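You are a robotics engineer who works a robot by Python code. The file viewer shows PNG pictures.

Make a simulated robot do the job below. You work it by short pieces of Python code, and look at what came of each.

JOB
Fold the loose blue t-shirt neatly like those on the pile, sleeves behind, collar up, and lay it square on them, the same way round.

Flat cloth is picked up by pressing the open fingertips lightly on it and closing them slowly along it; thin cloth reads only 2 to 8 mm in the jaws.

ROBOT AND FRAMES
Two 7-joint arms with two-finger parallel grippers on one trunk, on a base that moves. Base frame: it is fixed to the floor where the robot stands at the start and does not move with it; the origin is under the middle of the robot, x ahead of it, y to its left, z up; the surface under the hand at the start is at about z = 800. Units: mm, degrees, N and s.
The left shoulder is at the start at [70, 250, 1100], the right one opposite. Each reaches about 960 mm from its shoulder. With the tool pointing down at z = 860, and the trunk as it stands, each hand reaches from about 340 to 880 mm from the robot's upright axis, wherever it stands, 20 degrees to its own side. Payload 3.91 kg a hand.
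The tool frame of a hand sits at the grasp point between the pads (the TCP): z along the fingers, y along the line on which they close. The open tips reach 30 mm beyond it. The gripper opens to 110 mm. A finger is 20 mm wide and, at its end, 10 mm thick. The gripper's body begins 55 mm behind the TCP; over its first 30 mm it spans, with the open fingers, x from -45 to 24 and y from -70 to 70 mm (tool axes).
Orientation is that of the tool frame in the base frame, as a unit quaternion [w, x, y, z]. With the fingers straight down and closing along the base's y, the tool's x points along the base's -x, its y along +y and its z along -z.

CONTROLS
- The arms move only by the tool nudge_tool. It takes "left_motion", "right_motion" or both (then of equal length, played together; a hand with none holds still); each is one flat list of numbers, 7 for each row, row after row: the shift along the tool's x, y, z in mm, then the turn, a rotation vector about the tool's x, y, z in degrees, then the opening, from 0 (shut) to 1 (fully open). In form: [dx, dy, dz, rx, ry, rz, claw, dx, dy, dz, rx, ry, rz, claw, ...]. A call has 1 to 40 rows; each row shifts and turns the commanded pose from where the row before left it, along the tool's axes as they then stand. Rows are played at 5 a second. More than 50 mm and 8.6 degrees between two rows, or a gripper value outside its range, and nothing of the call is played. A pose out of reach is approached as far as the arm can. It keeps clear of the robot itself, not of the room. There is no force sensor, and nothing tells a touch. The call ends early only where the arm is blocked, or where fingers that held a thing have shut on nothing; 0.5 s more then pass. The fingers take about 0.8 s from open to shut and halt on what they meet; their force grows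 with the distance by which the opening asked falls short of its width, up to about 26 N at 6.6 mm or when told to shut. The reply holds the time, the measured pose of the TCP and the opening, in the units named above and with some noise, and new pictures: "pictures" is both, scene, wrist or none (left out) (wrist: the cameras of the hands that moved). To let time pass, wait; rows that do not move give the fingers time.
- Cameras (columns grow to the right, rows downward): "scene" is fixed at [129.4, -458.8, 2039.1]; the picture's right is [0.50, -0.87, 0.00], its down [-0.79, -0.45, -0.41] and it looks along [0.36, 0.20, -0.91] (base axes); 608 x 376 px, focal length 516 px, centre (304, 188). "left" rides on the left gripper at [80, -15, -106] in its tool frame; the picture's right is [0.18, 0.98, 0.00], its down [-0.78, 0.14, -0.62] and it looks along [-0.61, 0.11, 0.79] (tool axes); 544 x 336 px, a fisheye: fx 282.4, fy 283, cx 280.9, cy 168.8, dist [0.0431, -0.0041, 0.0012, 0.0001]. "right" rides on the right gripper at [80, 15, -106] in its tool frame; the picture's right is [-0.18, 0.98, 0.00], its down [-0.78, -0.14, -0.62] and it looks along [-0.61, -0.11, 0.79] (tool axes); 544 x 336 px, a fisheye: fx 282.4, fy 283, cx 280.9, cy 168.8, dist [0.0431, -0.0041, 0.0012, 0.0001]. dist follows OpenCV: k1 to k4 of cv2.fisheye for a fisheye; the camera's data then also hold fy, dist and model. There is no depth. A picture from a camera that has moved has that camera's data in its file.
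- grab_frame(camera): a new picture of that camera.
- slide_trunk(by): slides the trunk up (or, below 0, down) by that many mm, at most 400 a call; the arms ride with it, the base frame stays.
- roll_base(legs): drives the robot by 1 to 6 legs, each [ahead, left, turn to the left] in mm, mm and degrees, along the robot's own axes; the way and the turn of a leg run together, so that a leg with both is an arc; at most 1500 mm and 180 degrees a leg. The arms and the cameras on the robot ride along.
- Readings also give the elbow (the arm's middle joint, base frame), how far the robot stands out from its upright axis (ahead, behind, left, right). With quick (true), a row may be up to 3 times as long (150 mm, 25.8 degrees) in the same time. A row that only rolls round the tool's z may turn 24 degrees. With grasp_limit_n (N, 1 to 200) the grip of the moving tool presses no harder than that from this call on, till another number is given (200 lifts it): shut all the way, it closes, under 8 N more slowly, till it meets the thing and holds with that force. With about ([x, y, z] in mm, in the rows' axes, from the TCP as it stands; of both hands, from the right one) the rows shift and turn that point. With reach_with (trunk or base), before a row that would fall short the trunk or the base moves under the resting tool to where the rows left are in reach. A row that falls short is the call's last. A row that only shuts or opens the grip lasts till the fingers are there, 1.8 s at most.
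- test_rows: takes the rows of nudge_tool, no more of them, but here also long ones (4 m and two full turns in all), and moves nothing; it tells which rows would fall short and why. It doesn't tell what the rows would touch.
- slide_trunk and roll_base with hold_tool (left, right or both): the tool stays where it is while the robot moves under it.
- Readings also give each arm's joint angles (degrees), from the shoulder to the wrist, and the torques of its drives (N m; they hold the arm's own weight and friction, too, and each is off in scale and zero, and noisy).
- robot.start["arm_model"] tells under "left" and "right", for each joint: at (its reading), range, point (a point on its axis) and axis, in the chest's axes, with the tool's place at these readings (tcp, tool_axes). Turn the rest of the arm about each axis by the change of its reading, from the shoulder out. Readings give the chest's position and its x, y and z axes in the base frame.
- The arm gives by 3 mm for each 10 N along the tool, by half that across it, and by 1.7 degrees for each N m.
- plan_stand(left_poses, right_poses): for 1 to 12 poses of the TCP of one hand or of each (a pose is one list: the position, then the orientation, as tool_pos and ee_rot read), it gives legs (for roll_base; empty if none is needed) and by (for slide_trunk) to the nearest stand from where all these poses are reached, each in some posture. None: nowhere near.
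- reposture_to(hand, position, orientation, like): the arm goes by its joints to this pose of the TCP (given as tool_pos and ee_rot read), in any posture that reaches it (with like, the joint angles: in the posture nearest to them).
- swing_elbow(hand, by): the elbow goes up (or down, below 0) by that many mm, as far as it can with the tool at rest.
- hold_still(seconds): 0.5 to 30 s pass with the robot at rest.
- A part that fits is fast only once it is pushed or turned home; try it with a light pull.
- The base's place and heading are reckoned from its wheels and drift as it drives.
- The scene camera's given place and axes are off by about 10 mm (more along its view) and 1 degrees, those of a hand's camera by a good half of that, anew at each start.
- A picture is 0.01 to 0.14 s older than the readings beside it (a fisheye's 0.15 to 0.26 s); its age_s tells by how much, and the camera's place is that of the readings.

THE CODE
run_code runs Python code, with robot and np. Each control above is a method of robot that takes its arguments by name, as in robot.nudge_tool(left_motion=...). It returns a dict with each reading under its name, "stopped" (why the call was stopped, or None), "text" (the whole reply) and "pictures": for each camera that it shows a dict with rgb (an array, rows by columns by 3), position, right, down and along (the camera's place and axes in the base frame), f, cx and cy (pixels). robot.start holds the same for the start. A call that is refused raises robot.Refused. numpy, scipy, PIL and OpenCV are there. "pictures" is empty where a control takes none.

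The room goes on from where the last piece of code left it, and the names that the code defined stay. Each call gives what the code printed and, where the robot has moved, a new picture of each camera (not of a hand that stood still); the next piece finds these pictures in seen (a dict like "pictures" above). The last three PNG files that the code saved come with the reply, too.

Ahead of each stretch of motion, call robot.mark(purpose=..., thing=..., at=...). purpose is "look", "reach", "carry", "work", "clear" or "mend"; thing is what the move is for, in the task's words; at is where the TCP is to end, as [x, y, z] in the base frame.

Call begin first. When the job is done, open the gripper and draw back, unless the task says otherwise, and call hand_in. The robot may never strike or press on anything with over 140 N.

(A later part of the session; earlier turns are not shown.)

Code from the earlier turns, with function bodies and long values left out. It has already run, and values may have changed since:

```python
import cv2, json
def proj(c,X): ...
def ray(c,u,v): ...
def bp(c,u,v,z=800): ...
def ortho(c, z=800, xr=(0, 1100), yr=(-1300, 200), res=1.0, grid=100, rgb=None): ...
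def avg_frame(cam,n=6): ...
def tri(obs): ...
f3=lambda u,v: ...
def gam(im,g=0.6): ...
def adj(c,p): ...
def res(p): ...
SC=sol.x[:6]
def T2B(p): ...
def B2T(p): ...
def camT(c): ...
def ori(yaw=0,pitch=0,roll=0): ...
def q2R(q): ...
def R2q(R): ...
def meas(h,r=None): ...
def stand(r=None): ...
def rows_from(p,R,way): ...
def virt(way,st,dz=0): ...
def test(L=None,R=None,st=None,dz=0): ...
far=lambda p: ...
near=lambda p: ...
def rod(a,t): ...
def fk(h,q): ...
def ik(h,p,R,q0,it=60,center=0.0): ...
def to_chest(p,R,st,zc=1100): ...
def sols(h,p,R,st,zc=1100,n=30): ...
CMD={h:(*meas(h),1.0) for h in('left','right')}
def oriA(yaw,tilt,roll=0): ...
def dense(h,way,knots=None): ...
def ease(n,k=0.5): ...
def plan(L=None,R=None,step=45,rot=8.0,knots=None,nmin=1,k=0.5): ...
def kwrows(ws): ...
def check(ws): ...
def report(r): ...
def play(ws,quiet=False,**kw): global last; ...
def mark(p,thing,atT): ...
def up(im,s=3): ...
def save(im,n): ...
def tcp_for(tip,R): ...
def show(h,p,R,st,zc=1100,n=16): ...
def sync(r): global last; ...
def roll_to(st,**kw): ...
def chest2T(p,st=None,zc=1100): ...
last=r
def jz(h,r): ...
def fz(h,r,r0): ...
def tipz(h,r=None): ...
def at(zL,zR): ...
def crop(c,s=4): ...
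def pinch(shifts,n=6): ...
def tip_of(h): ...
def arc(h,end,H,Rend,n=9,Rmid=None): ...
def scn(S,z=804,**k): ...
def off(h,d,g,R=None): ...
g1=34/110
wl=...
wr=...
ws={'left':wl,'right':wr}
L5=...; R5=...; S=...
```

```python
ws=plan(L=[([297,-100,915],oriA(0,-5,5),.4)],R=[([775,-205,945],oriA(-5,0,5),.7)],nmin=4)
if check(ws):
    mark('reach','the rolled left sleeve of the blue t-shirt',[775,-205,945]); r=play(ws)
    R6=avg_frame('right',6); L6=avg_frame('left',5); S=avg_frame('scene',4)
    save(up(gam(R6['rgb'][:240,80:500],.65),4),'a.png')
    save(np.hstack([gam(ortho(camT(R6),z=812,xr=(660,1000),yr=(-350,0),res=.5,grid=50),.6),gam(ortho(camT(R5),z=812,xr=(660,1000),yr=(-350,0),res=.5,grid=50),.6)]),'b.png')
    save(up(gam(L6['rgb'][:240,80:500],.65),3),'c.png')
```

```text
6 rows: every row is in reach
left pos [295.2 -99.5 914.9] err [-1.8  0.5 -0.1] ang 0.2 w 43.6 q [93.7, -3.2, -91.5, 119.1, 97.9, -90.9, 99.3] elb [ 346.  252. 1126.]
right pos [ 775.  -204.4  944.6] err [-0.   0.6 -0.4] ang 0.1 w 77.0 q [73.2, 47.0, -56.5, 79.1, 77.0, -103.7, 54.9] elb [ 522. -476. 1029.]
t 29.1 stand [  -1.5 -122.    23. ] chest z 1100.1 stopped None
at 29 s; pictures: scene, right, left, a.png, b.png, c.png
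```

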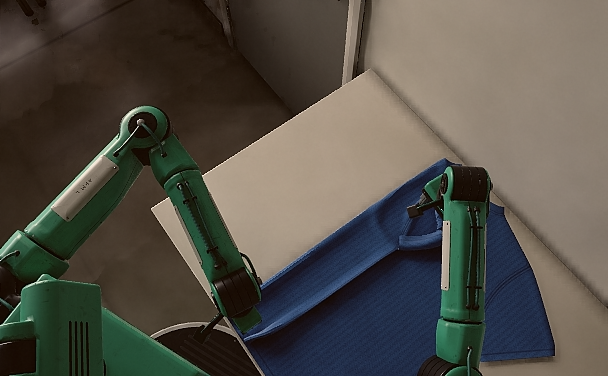

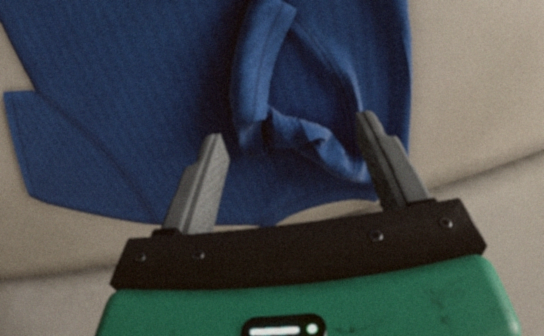

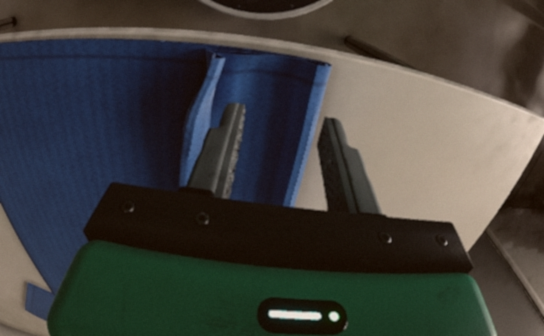

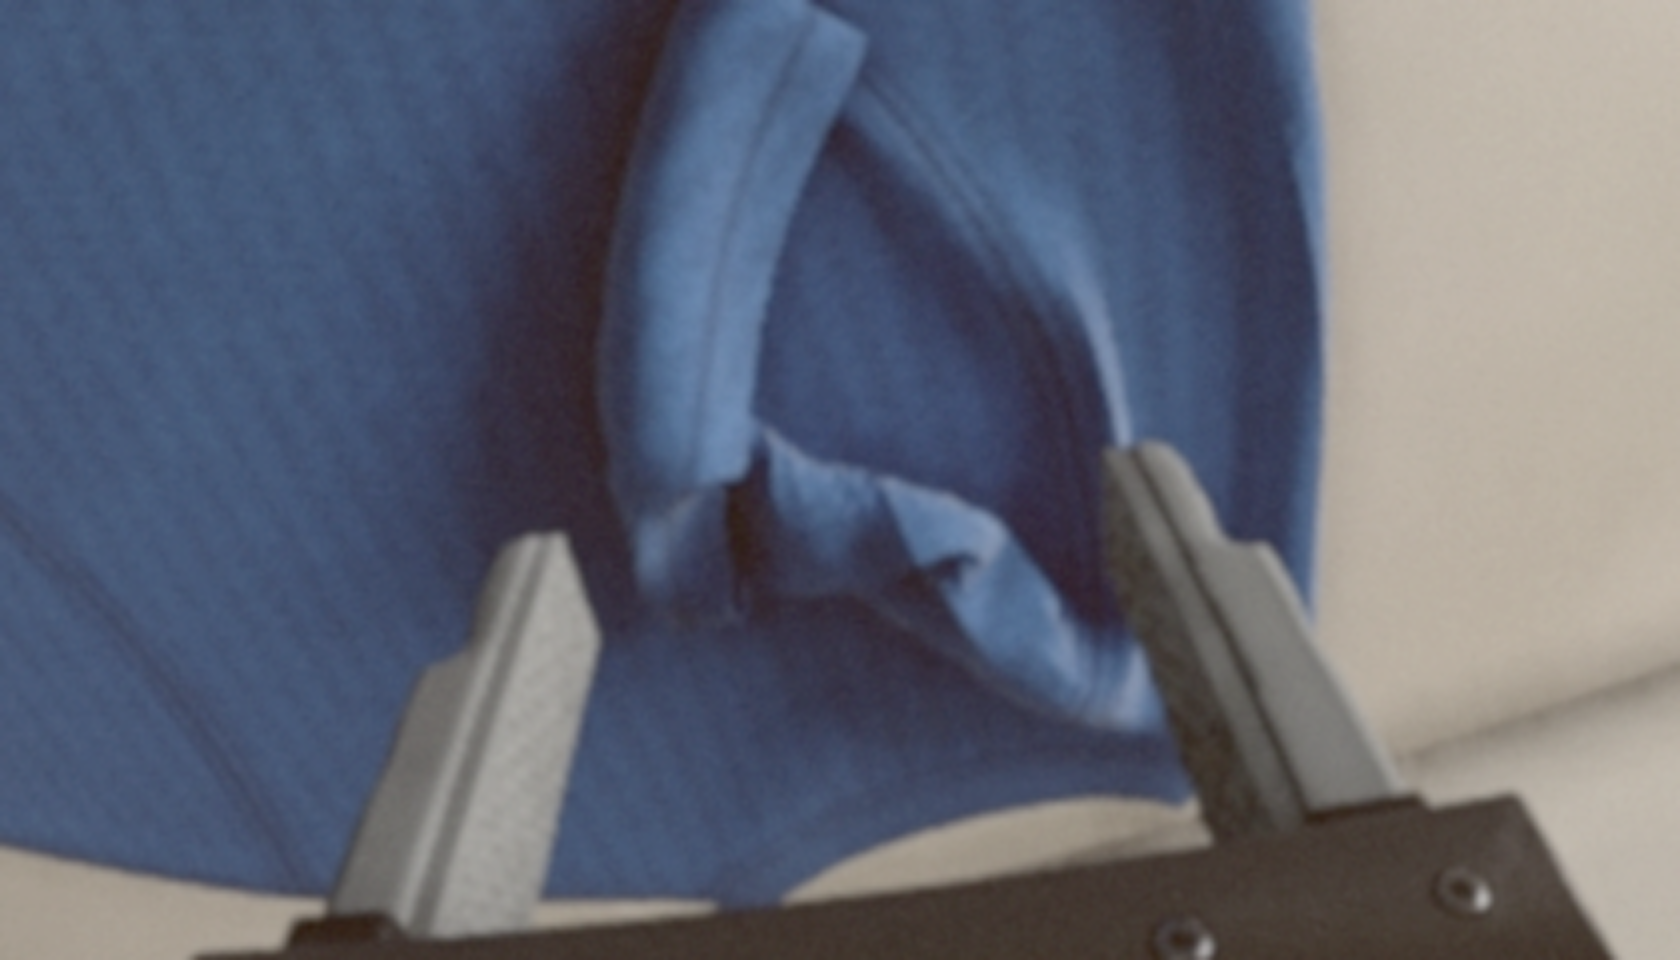

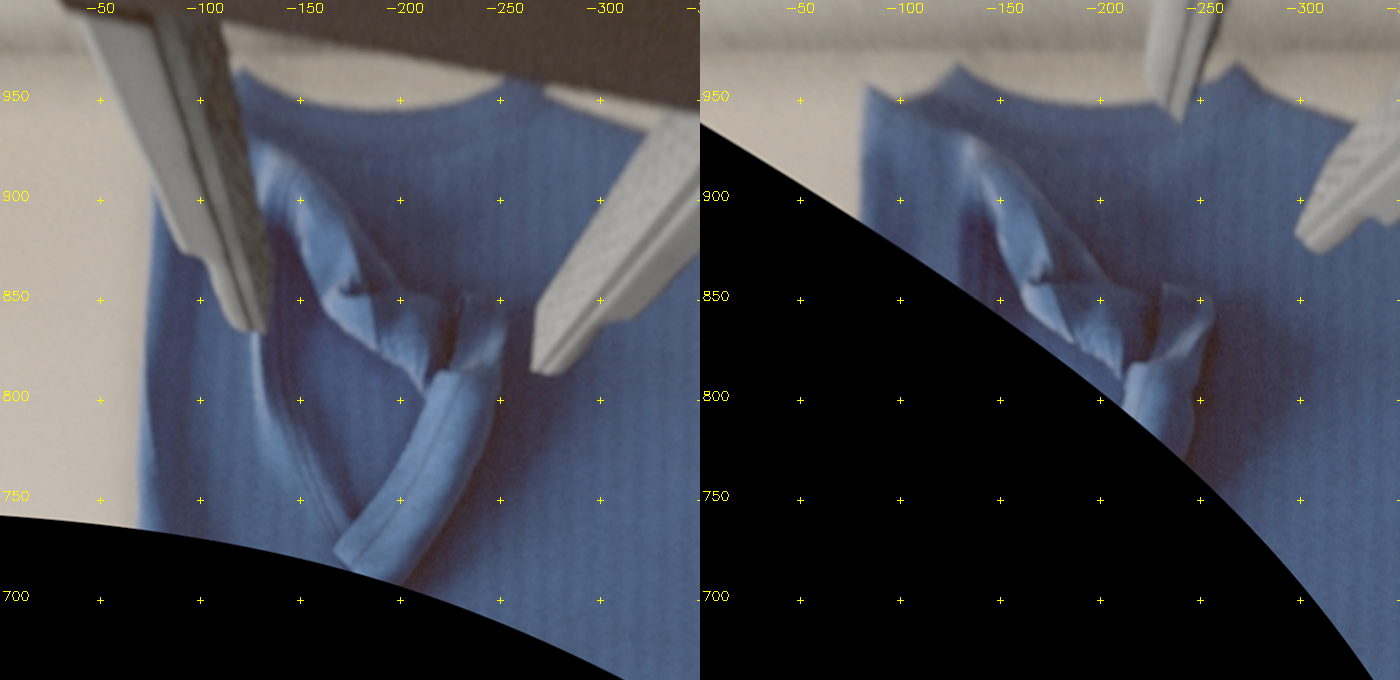

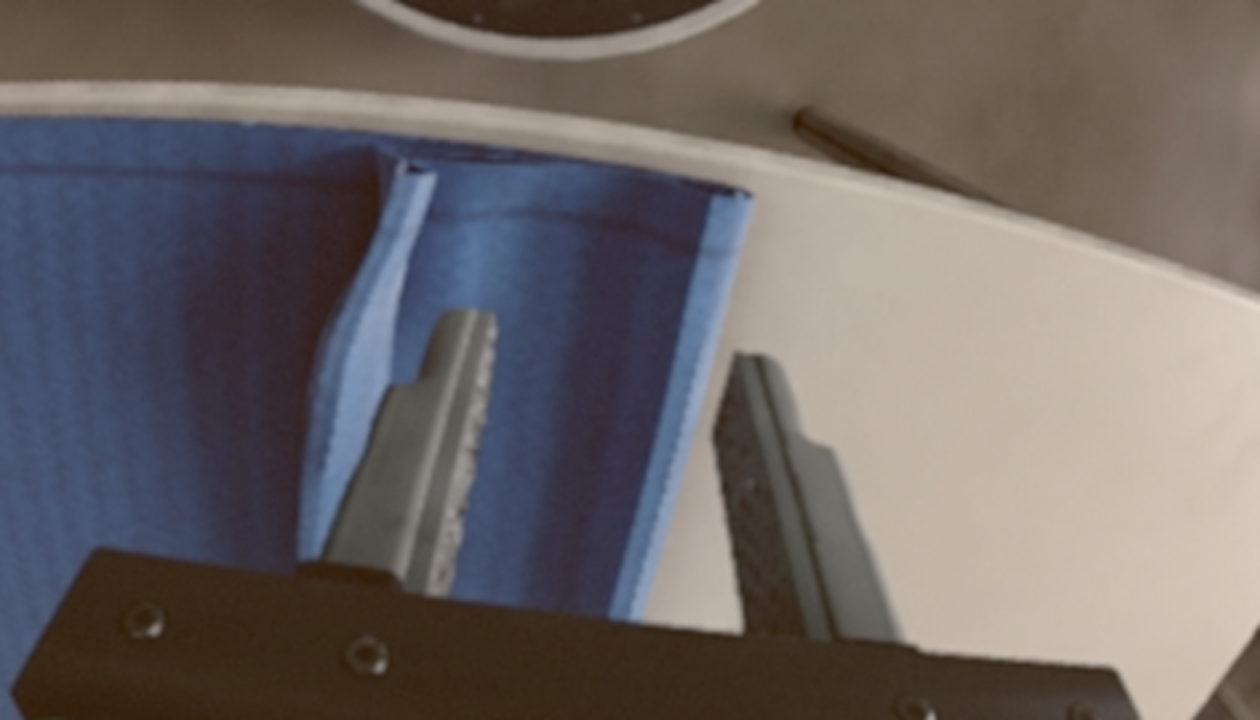

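```python
def tcp(tip,R): return np.asarray(tip,float)-30*R[:,2]
Rs=oriA(61,0); Rl=oriA(0,-5,0)
ws=plan(L=[(tcp([303,-92,850],Rl),Rl,.25),(tcp([305,-92,811],Rl),Rl,.2)],R=[(tcp([797,-180,860],oriA(50,0)),oriA(50,0),.3),(tcp([797,-178,812],Rs),Rs,.22)],knots=[0,.7,1],rot=8.4)
if check(ws):
    mark('mend','smooth the curled left sleeve and hem of the blue t-shirt',ws['right'][-1][0]); r0=play(ws)
    for i in range(6):
        r=play({'right':[off('right',[0,0,-2.5],.22)]},quiet=True); F=fz('right',r,r0)
        print('cmd %.1f meas %.1f F %.1f'%(tip_of('right')[2],meas('right')[0][2]-30,F))
        if F>2.2 or meas('right')[0][2]-CMD['right'][0][2]>1.3: break
    R7=avg_frame('right',4); L7=avg_frame('left',3)
    save(np.hstack([crop(R7,3),crop(L7,3)]),'a.png')
```

```text
12 rows: every row is in reach
left pos [305.8 -90.8 841.2] err [-1.8  1.2  0.3] ang 0.1 w 19.6 q [86.4, 0.5, -98.4, 119.0, 87.5, -84.0, 95.7] elb [ 337.  277. 1071.]
right pos [ 797.3 -177.8  842.1] err [0.3 0.2 0.1] ang 0.1 w 23.2 q [71.2, 41.4, -66.0, 70.2, 72.7, -95.3, -13.1] elb [ 531. -440. 1006.]
t 33.2 stand [  -1.5 -122.    23. ] chest z 1098.9 stopped None
cmd 809.5 meas 809.5 F -0.6
cmd 807.0 meas 807.2 F -0.5
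cmd 804.5 meas 804.5 F -0.5
cmd 802.0 meas 801.8 F -0.3
cmd 799.5 meas 799.5 F 0.2
cmd 797.0 meas 797.5 F 0.8
at 38 s; pictures: scene, right, left, a.png
```

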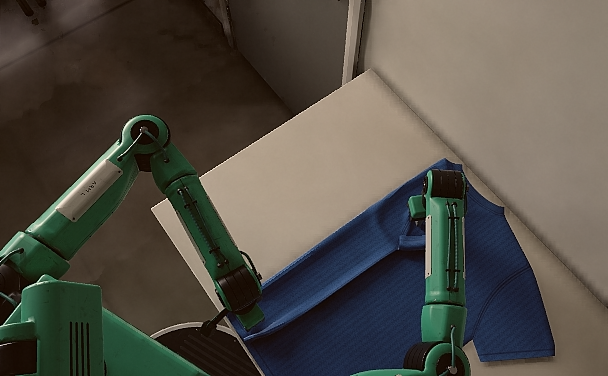

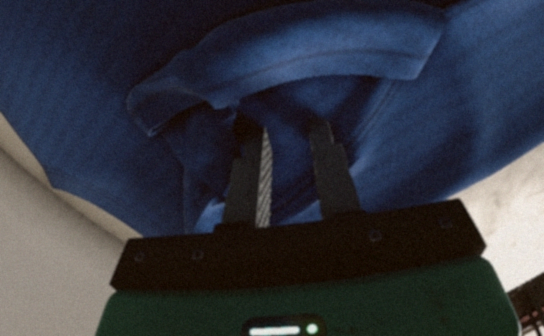

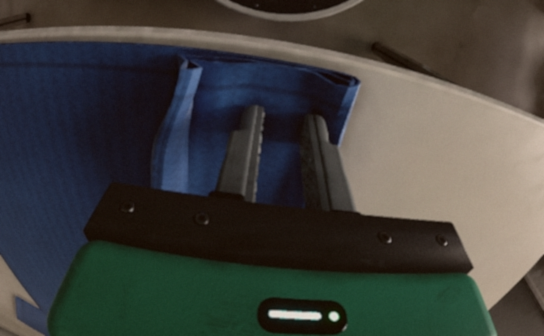

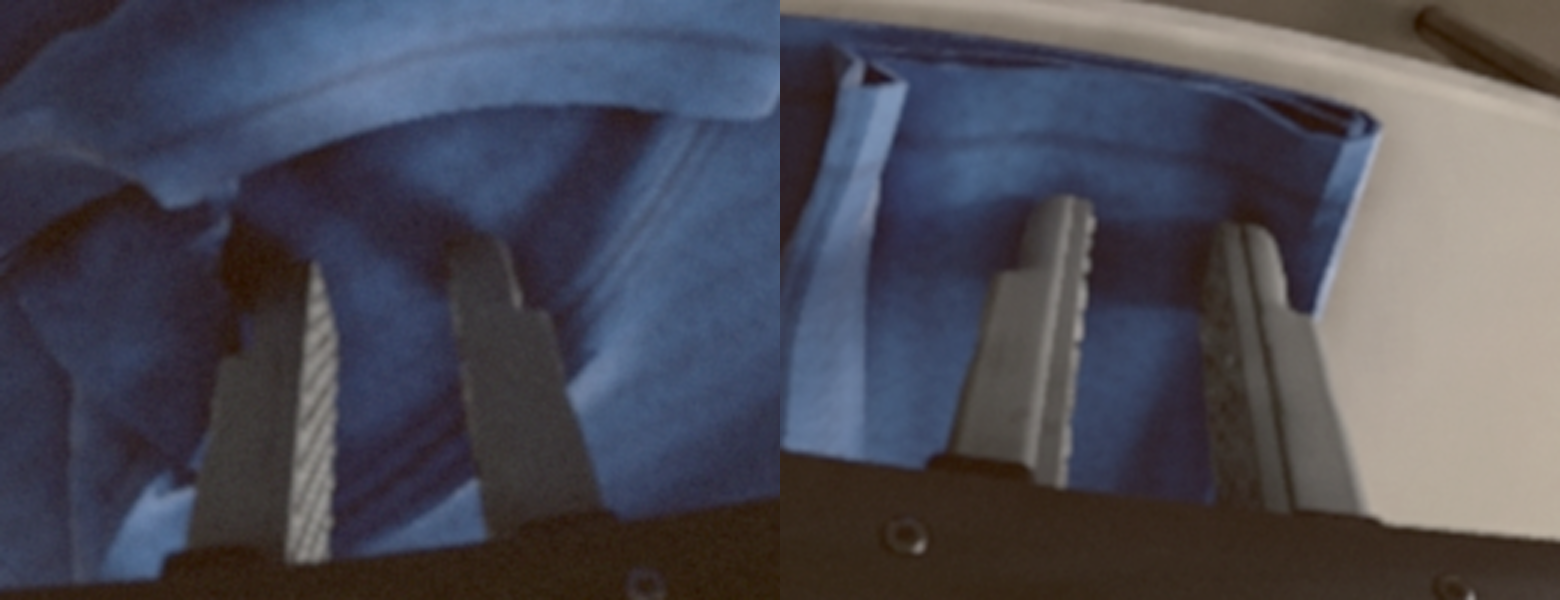

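```python
Rl2=oriA(0,-5,-6)
wl=[(tcp([305,-100,810],Rl),Rl,.18),(tcp([305,-140,809.5],Rl2),Rl2,.12)]
wr=[(tcp([795,-188,801],Rs),Rs,.24),(tcp([784,-250,801],Rs),Rs,.42)]
ws=plan(L=wl,R=wr,knots=[0,.2,1],step=14,k=.2)
if check(ws):
    mark('mend','smooth the curled left sleeve and hem of the blue t-shirt',tcp([772,-305,801],Rs)); r=play(ws)
    R7=avg_frame('right',4); L7=avg_frame('left',3); S=avg_frame('scene',4)
    save(np.vstack([up(gam(R7['rgb'],.6),2),up(gam(L7['rgb'],.7),2)]),'b.png'); save(scn(S,xr=(220,1020),yr=(-650,100),res=.7),'a.png')
```

```text
7 rows: every row is in reach
left pos [ 305.9 -136.9  839.1] err [-1.7  0.  -0.1] ang 0.1 w 11.5 q [83.5, -3.1, -97.0, 116.3, 85.4, -80.4, 96.3] elb [ 344.  252. 1052.]
right pos [ 784.1 -249.7  831. ] err [0.1 0.3 0. ] ang 0.4 w 46.1 q [68.2, 50.6, -65.7, 76.4, 75.2, -93.2, -15.6] elb [ 506. -500. 1007.]
t 41.0 stand [  -1.5 -122.    23. ] chest z 1098.8 stopped None
at 41 s; pictures: scene, right, left, b.png, a.png
```

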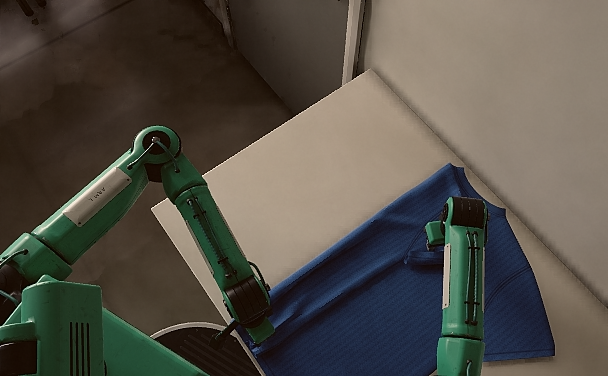

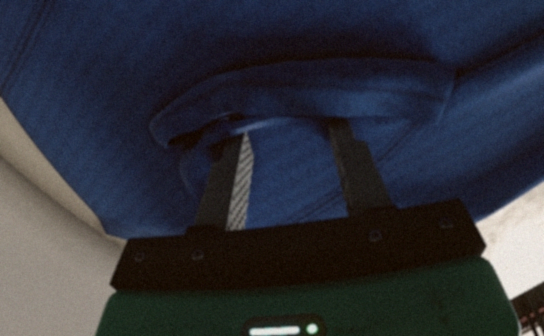

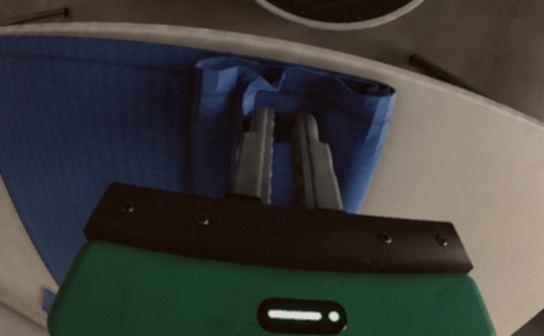

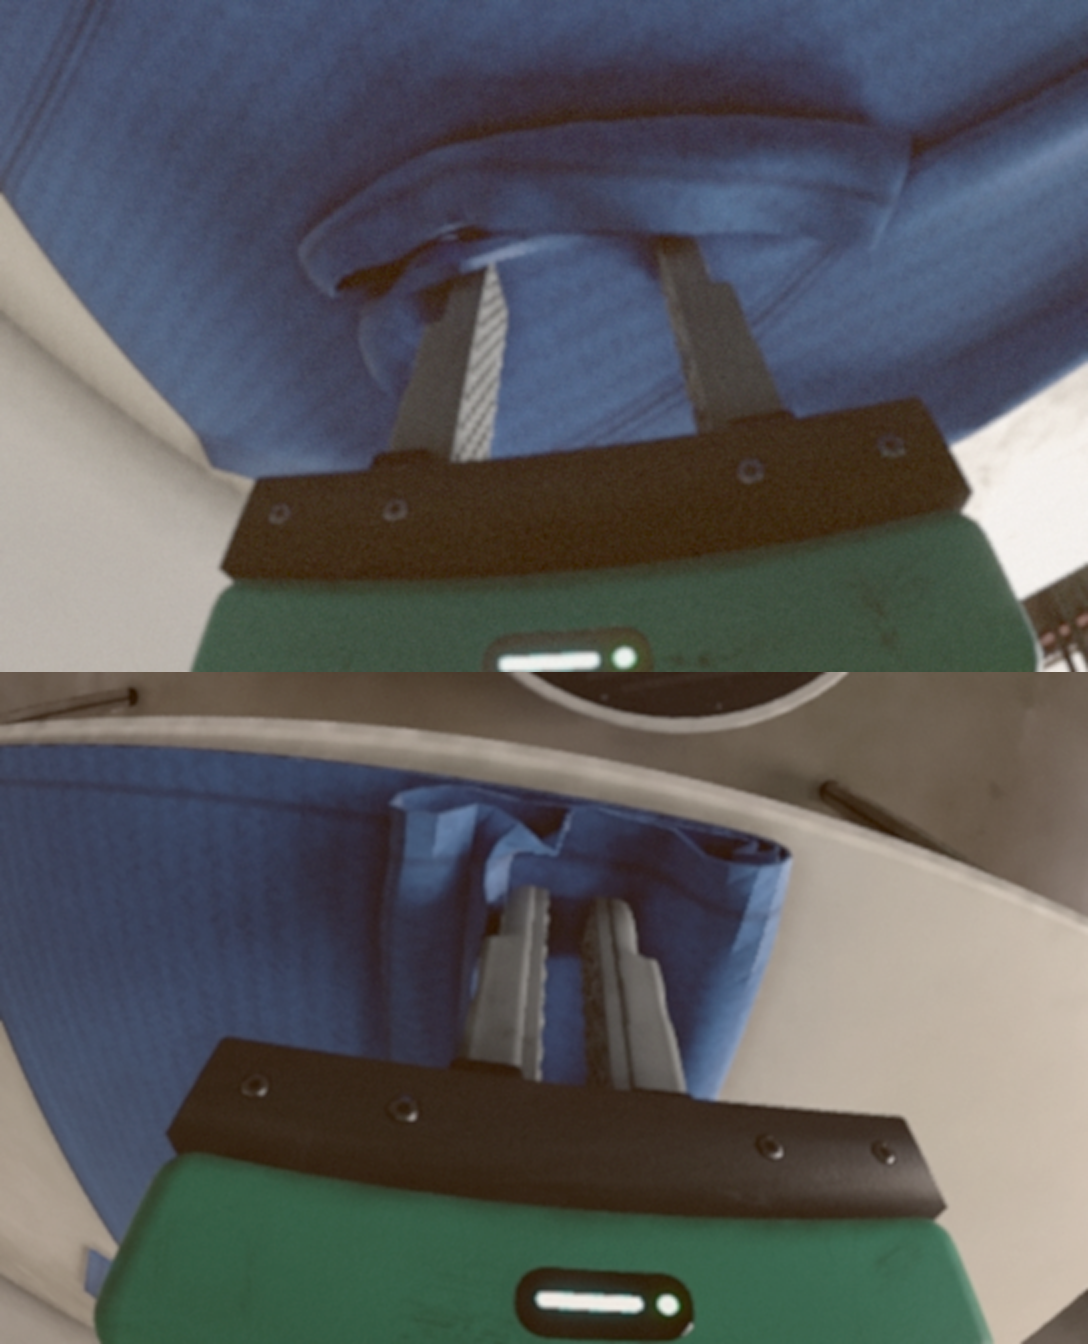

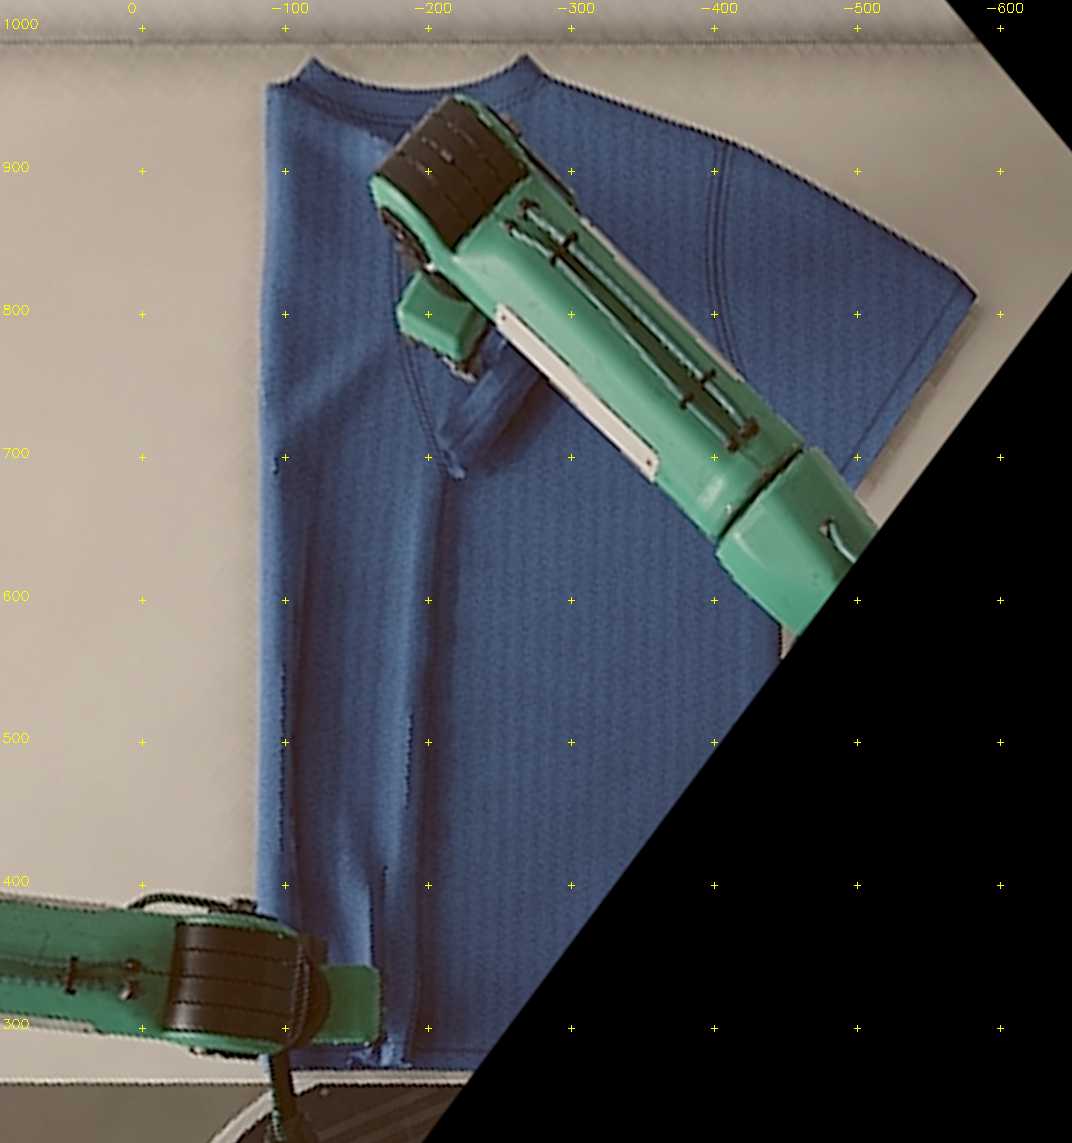

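```python
wr=[(tcp([783,-255,808],Rs),Rs,.44),(tcp([779,-275,809],Rs),Rs,.48),(tcp([775,-297,808],Rs),Rs,.52),(tcp([771,-320,809],Rs),Rs,.55),(tcp([769,-335,822],Rs),Rs,.55),(tcp([770,-330,855],Rs),Rs,.55),(tcp([775,-300,885],Rs),Rs,.6),(tcp([780,-262,900],Rs),Rs,.65)]
ws={'right':wr}
if check(ws):
    mark('mend','smooth the curled left sleeve of the blue t-shirt',wr[-1][0]); r=play(ws)
    R7=avg_frame('right',4); S=avg_frame('scene',4)
    save(np.hstack([scn(S,xr=(620,1020),yr=(-400,0),res=.5,grid=50),gam(ortho(camT(R7),z=803,xr=(620,1020),yr=(-400,0),res=.5,grid=50),.6)]),'a.png')
```

```text
8 rows: every row is in reach
left pos [ 305.8 -137.   839.3] err [-1.8 -0.1  0.1] ang 0.1 w 11.5 q [83.5, -3.1, -97.1, 116.3, 85.3, -80.4, 96.3] elb [ 344.  252. 1052.]
right pos [ 779.8 -261.2  929.6] err [-0.2  0.8 -0.4] ang 0.4 w 71.0 q [75.1, 52.3, -62.6, 78.9, 77.9, -103.1, -15.0] elb [ 511. -508. 1043.]
t 43.8 stand [  -1.5 -122.    23. ] chest z 1099.7 stopped None
at 44 s; pictures: scene, right, a.png
```

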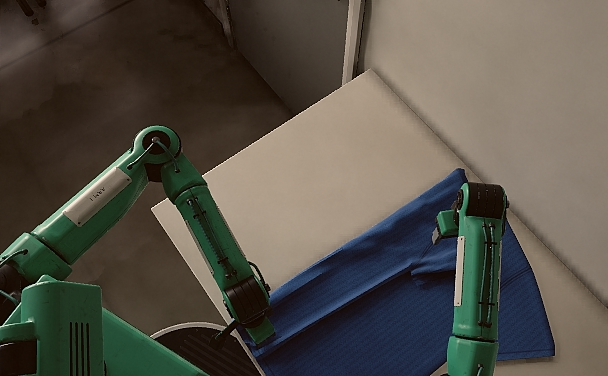

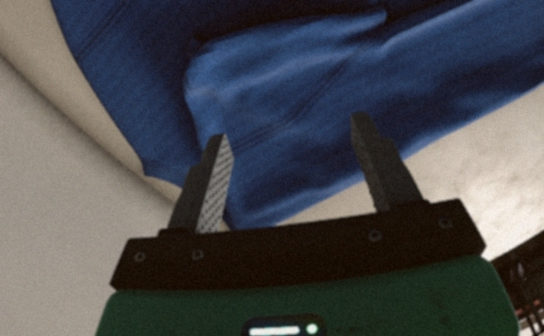

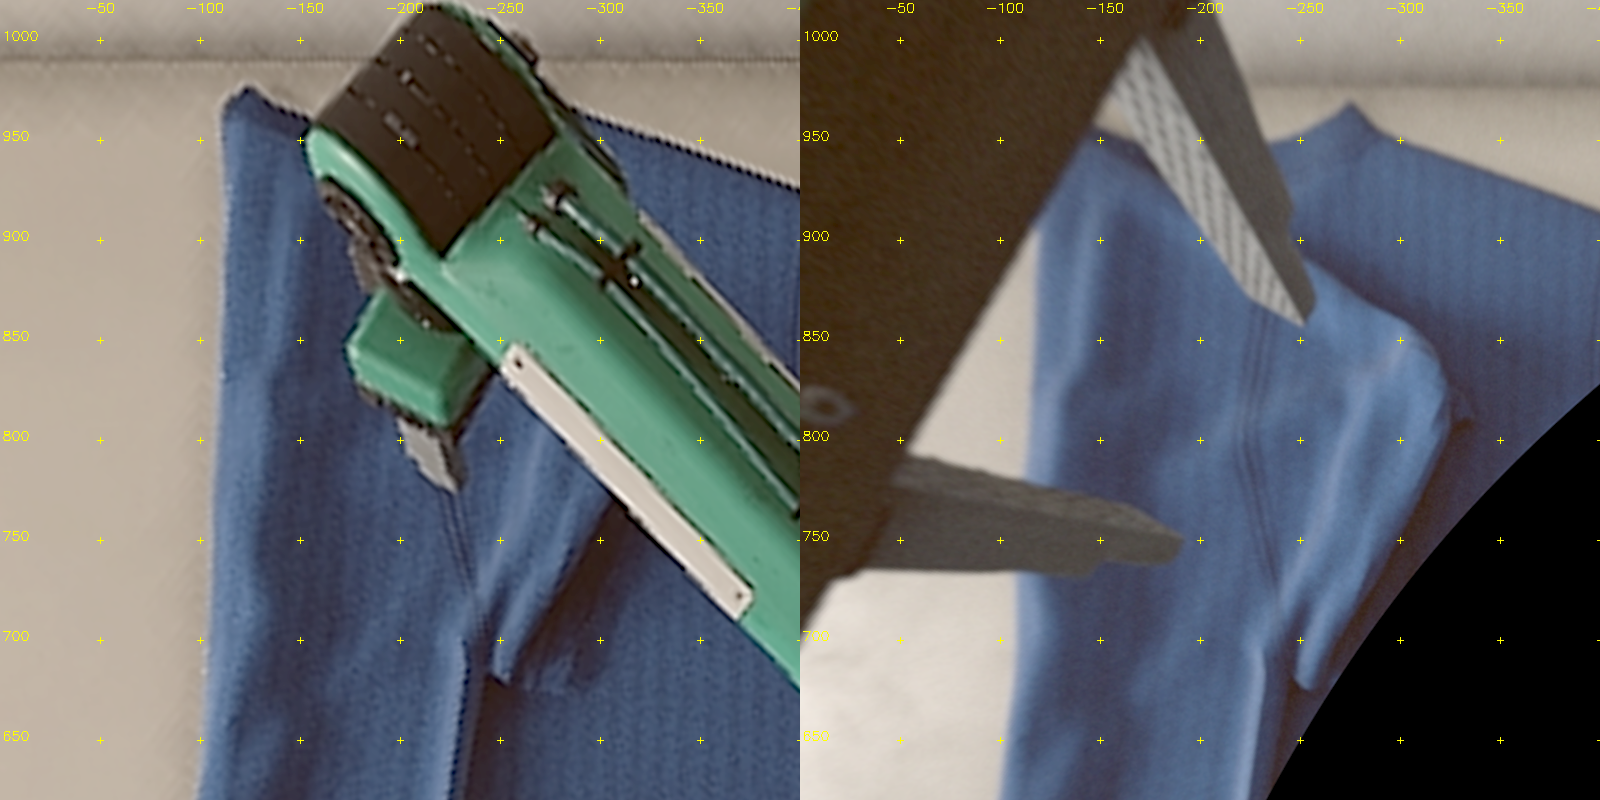

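```python
Ra=oriA(-24,0); Rn=oriA(0,-5,0)
ws=plan(L=[(tcp([304,-132,825],Rn),Rn,.15),(tcp([300,-117,860],Rn),Rn,36/110)],R=[(tcp([772,-272,895],oriA(20,0)),oriA(20,0),.65),(tcp([765,-280,875],Ra),Ra,.65)],knots=[0,.5,1],rot=8.5,k=.2)
if check(ws):
    mark('mend','flatten the arched left sleeve of the blue t-shirt',tcp([765,-280,800],Ra)); r=play(ws)
    R8=avg_frame('right',6); L8=avg_frame('left',4); S=avg_frame('scene',5)
    save(np.hstack([scn(S,xr=(620,1020),yr=(-420,-20),res=.5,grid=50),gam(ortho(camT(R8),z=803,xr=(620,1020),yr=(-420,-20),res=.5,grid=50),.6)]),'a.png')
    save(up(gam(R8['rgb'][:240,80:500],.6),3),'b.png'); save(gam(ortho(camT(L8),z=808,xr=(230,480),yr=(-300,50),res=.4,grid=50),.65),'c.png')
```

```text
12 rows: every row is in reach
left pos [ 300.6 -116.8  889.1] err [-2.   0.2 -0.8] ang 0.2 w 36.6 q [89.8, -3.1, -92.8, 118.2, 93.3, -86.8, 98.1] elb [ 347.  252. 1096.]
right pos [ 765.1 -278.7  904.9] err [ 0.1  1.3 -0.1] ang 0.4 w 71.0 q [69.1, 54.8, -57.8, 82.8, 76.1, -102.9, 70.1] elb [ 497. -526. 1021.]
t 47.1 stand [  -1.5 -122.    23. ] chest z 1098.1 stopped None
at 47 s; pictures: scene, right, left, a.png, b.png, c.png
```

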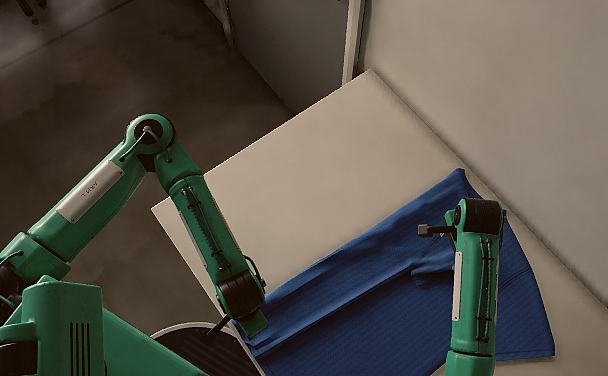

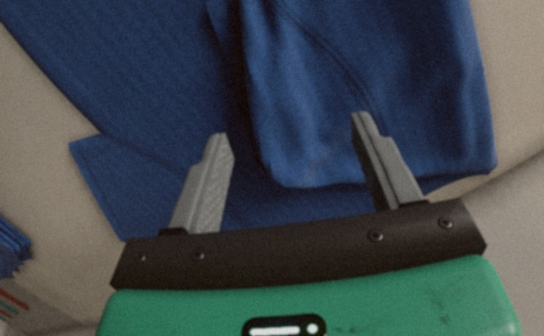

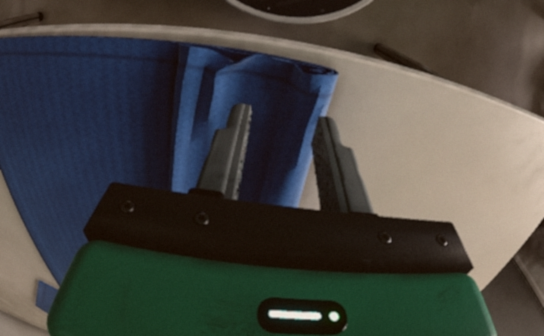

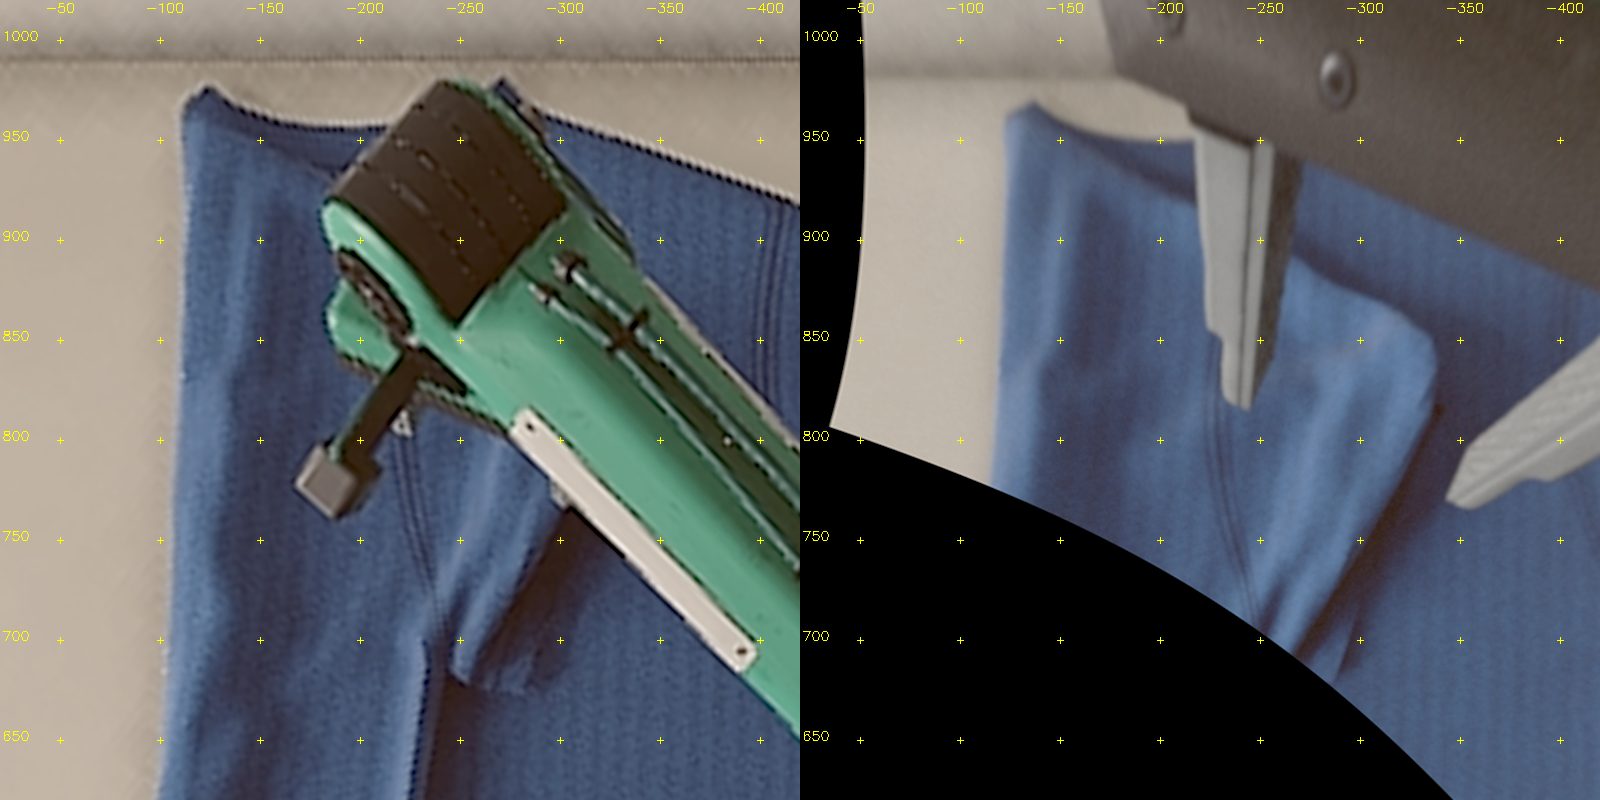

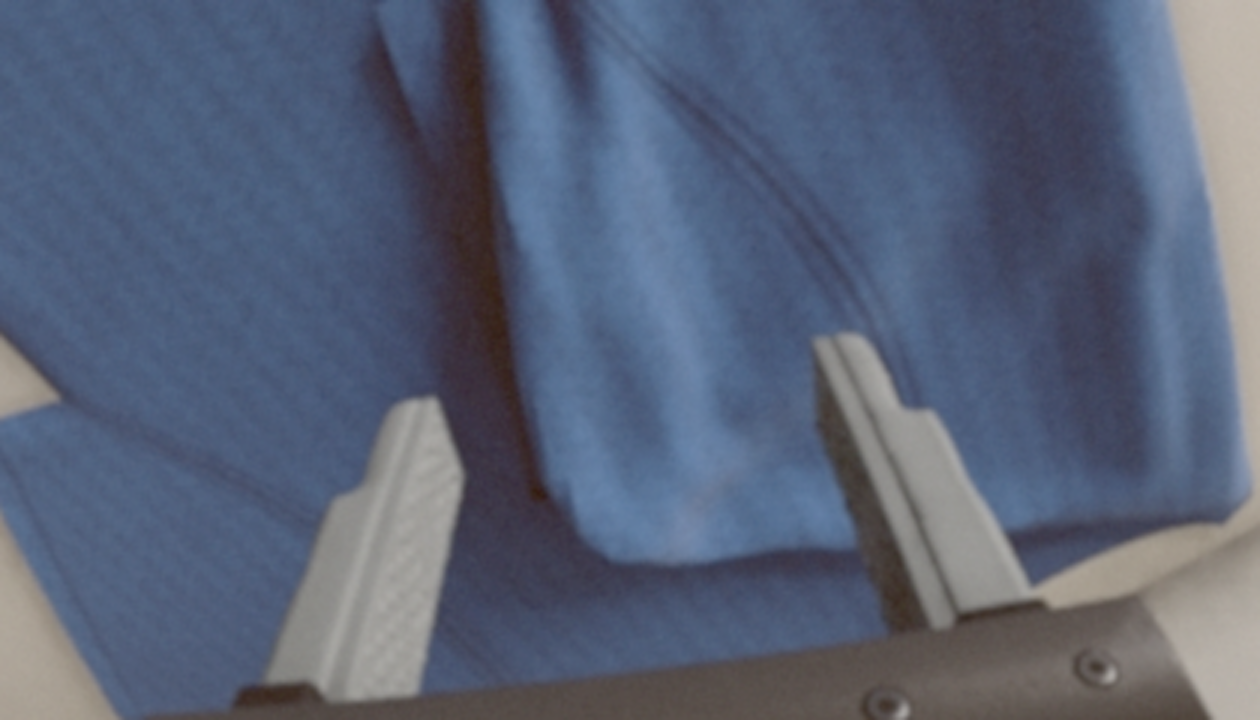

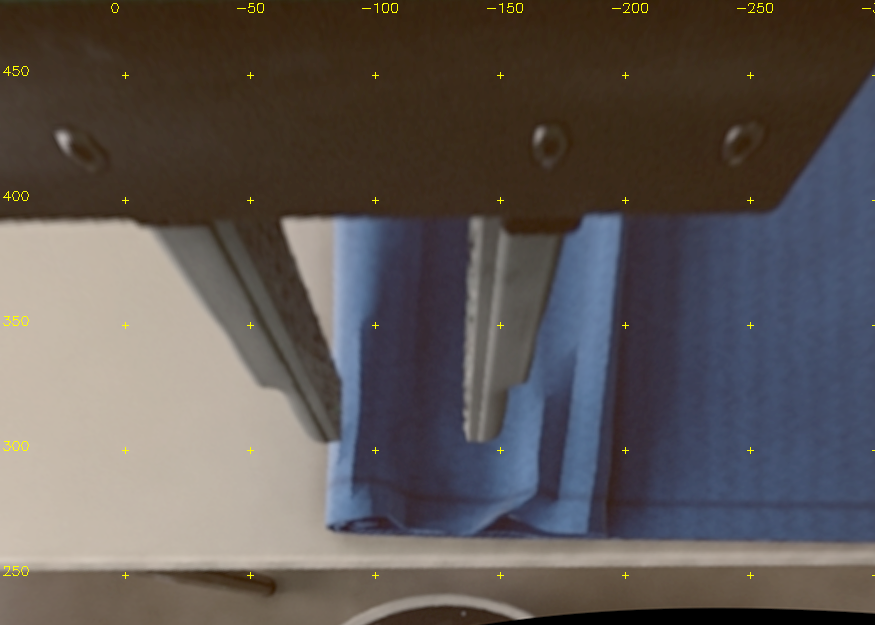

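```python
def overlay(h,c,tips,R,w,im=None):
    im=gam(c['rgb'],.6).copy() if im is None else im; im=up(im,3)
    for s in(-1,1):
        q=np.array([np.asarray(tips)+R[:,1]*s*(w/2+b)+R[:,0]*a for a,b in((7,0),(7,9),(-7,9),(-7,0))])
        uv=proj(camT(c),q)[0]*3+1; cv2.polylines(im,[uv.round().astype(np.int32)],True,(255,255,0),1)
    return im
ws=plan(R=[(tcp([722,-258,836],Ra),Ra,52/110)],nmin=3)
mark('mend','flatten the pleated left sleeve of the blue t-shirt',tcp([720,-258,797],Ra)); r0=play(ws)
R9=avg_frame('right',6)
save(overlay('right',R9,[720,-258,798],Ra,52)[:750,300:1400],'a.png')
save(gam(ortho(camT(R9),z=799,xr=(640,900),yr=(-400,-150),res=.3,grid=50),.55),'b.png')
```

```text
left pos [ 301.  -116.8  889.4] err [-1.7  0.2 -0.5] ang 0.2 w 36.6 q [89.8, -3.1, -92.8, 118.1, 93.3, -86.8, 98.0] elb [ 347.  252. 1096.]
right pos [ 721.6 -257.4  865.9] err [-0.4  0.6 -0.1] ang 0.2 w 52.1 q [63.5, 56.4, -58.1, 92.0, 75.5, -99.6, 77.4] elb [ 484. -539. 1003.]
t 48.3 stand [  -1.5 -122.    23. ] chest z 1098.1 stopped None
at 48 s; pictures: scene, right, a.png, b.png
```

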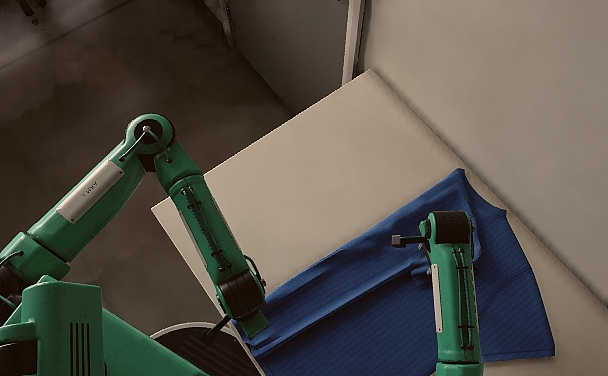

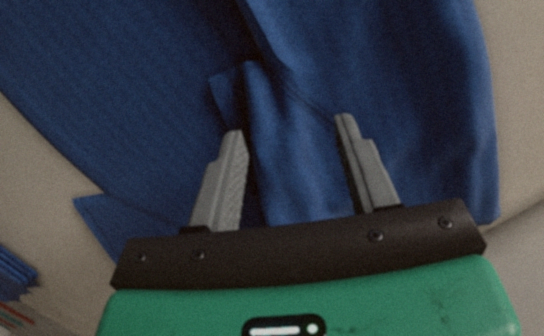

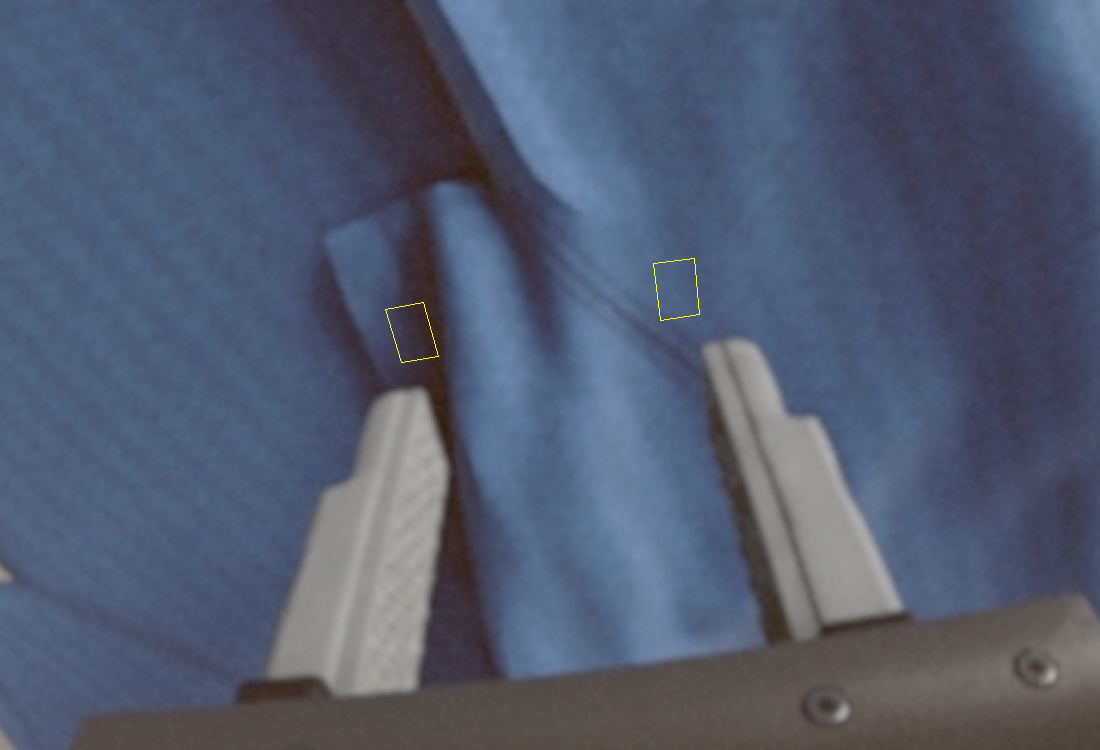

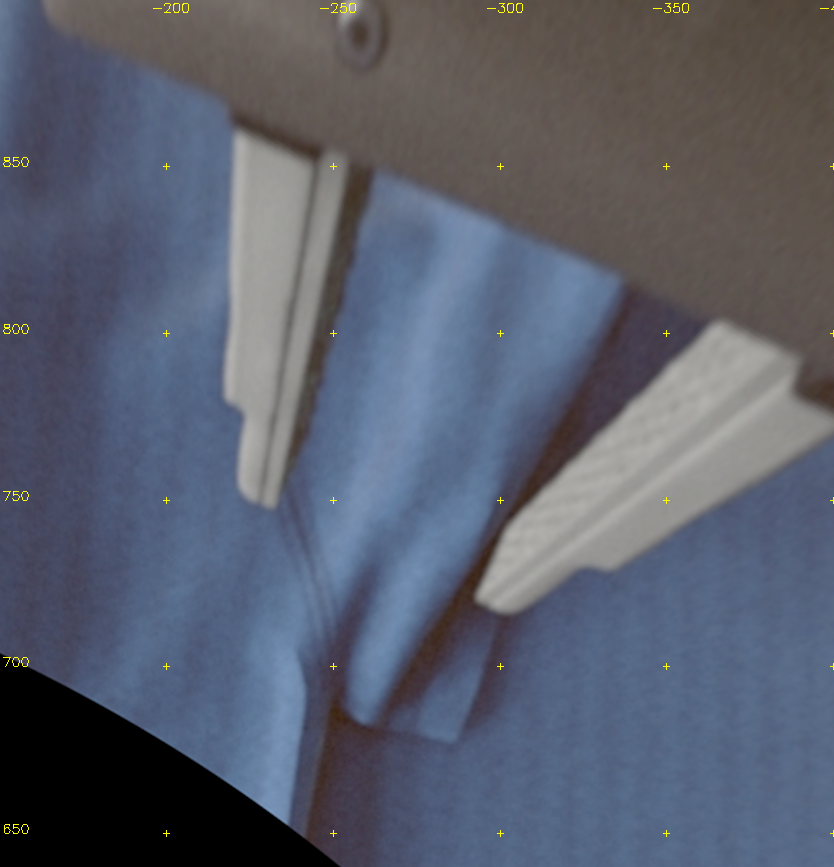

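```python
def touch(hs,r0,F0=2.5,dz=2,n=6):
    act=list(hs)
    for i in range(n):
        r=last
        for h in list(act):
            F=fz(h,r,r0); e=meas(h)[0][2]-CMD[h][0][2]
            print(h,'cmd tip %.1f meas %.1f F %.1f'%(tip_of(h)[2],tip_of(h)[2]+e,F))
            if F>F0 and e>0.6: act.remove(h)
        if not act: return
        play({h:[off(h,[0,0,-dz],CMD[h][2])] for h in act},quiet=True)
play(plan(R=[(tcp([721,-260,797],Ra),Ra,52/110)],nmin=3),quiet=True)
touch(['right'],r0,n=3)
p=CMD['right'][0]
ws={'right':[(p-Ra[:,1]*4*i,Ra,(52+8*i)/110) for i in range(1,6)]}
play(ws)
R9=avg_frame('right',5); save(up(gam(R9['rgb'][:240,80:500],.55),3),'a.png')
```

```text
right cmd tip 797.0 meas 798.0 F 2.3
right cmd tip 795.0 meas 797.1 F 4.7
left pos [ 300.7 -116.7  889.5] err [-1.9  0.3 -0.4] ang 0.2 w 36.6 q [89.6, -3.1, -93.0, 118.0, 93.1, -86.7, 98.0] elb [ 347.  253. 1097.]
right pos [ 712.8 -276.7  827.1] err [-0.1  1.6  2.1] ang 0.1 w 91.1 q [59.3, 59.2, -59.4, 93.2, 74.9, -94.2, 76.2] elb [ 468. -557.  997.]
t 51.4 stand [  -1.5 -122.    23. ] chest z 1100.2 stopped None
at 51 s; pictures: scene, right, a.png
```

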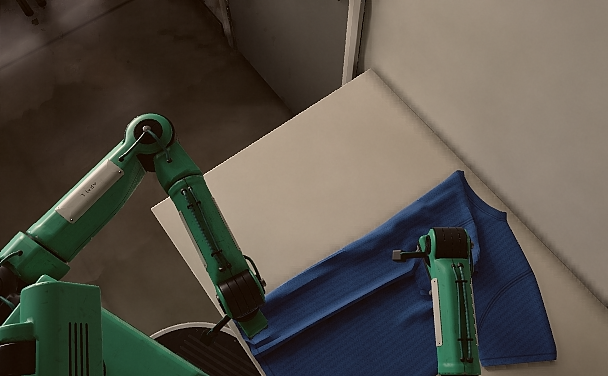

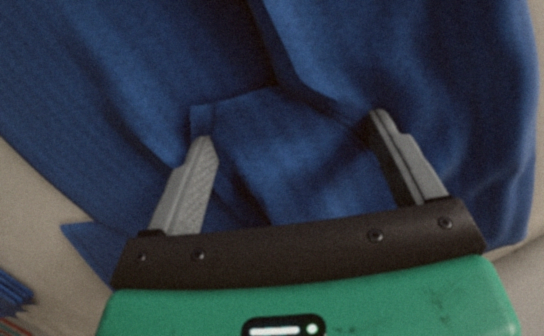

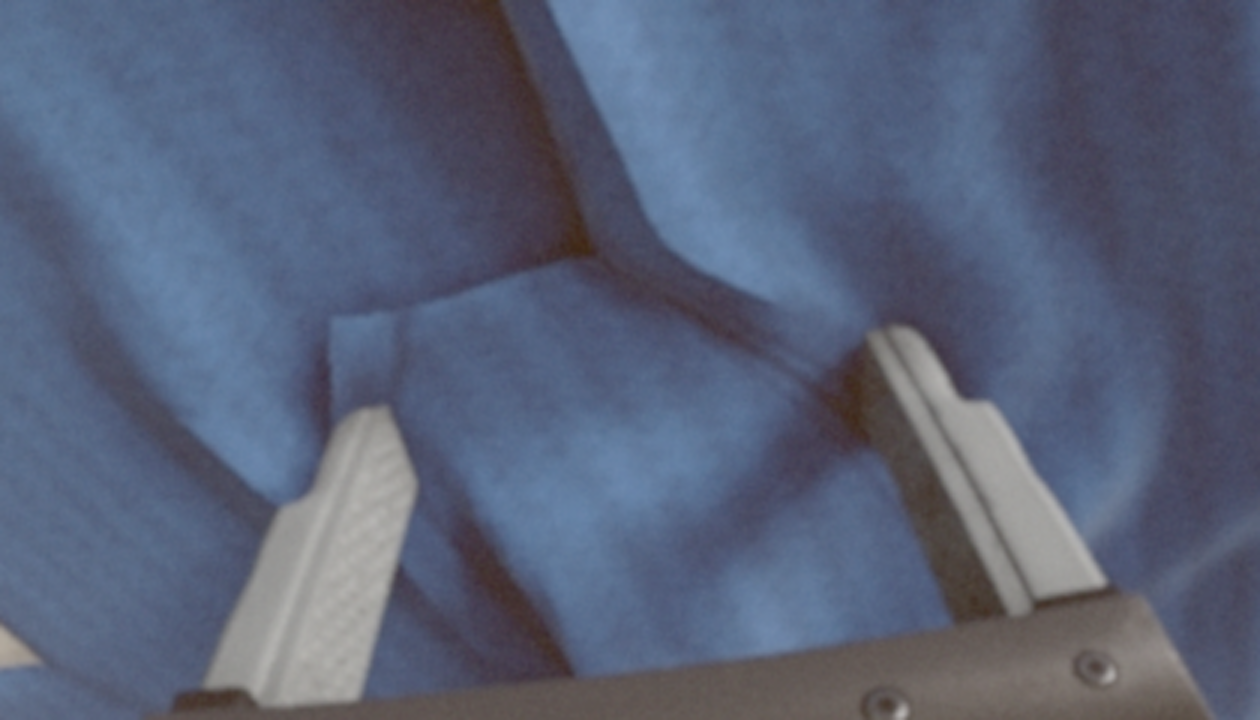

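```python
Rb=oriA(-20,5)
ws=plan(R=[off('right',[0,0,25],CMD['right'][2]),(tcp([790,-275,885],Rb),Rb,.7)],nmin=4)
mark('mend','flatten the pleated left sleeve of the blue t-shirt',tcp([790,-275,885],Rb)); r0=play(ws)
R9=avg_frame('right',6); S=avg_frame('scene',5)
save(scn(S,xr=(220,1020),yr=(-650,100),res=.7),'a.png')
save(gam(ortho(camT(R9),z=799,xr=(680,1000),yr=(-450,-80),res=.4,grid=50),.55),'b.png')
```

```text
left pos [ 301.  -116.8  889.5] err [-1.7  0.2 -0.4] ang 0.2 w 36.6 q [89.7, -3.1, -93.0, 118.1, 93.1, -86.7, 98.1] elb [ 347.  253. 1097.]
right pos [ 787.9 -273.6  914.8] err [ 0.4  0.5 -0.1] ang 0.5 w 77.0 q [70.4, 52.7, -57.9, 80.7, 70.9, -101.9, 64.9] elb [ 504. -513. 1025.]
t 52.7 stand [  -1.5 -122.    23. ] chest z 1100.1 stopped None
at 53 s; pictures: scene, right, a.png, b.png
```

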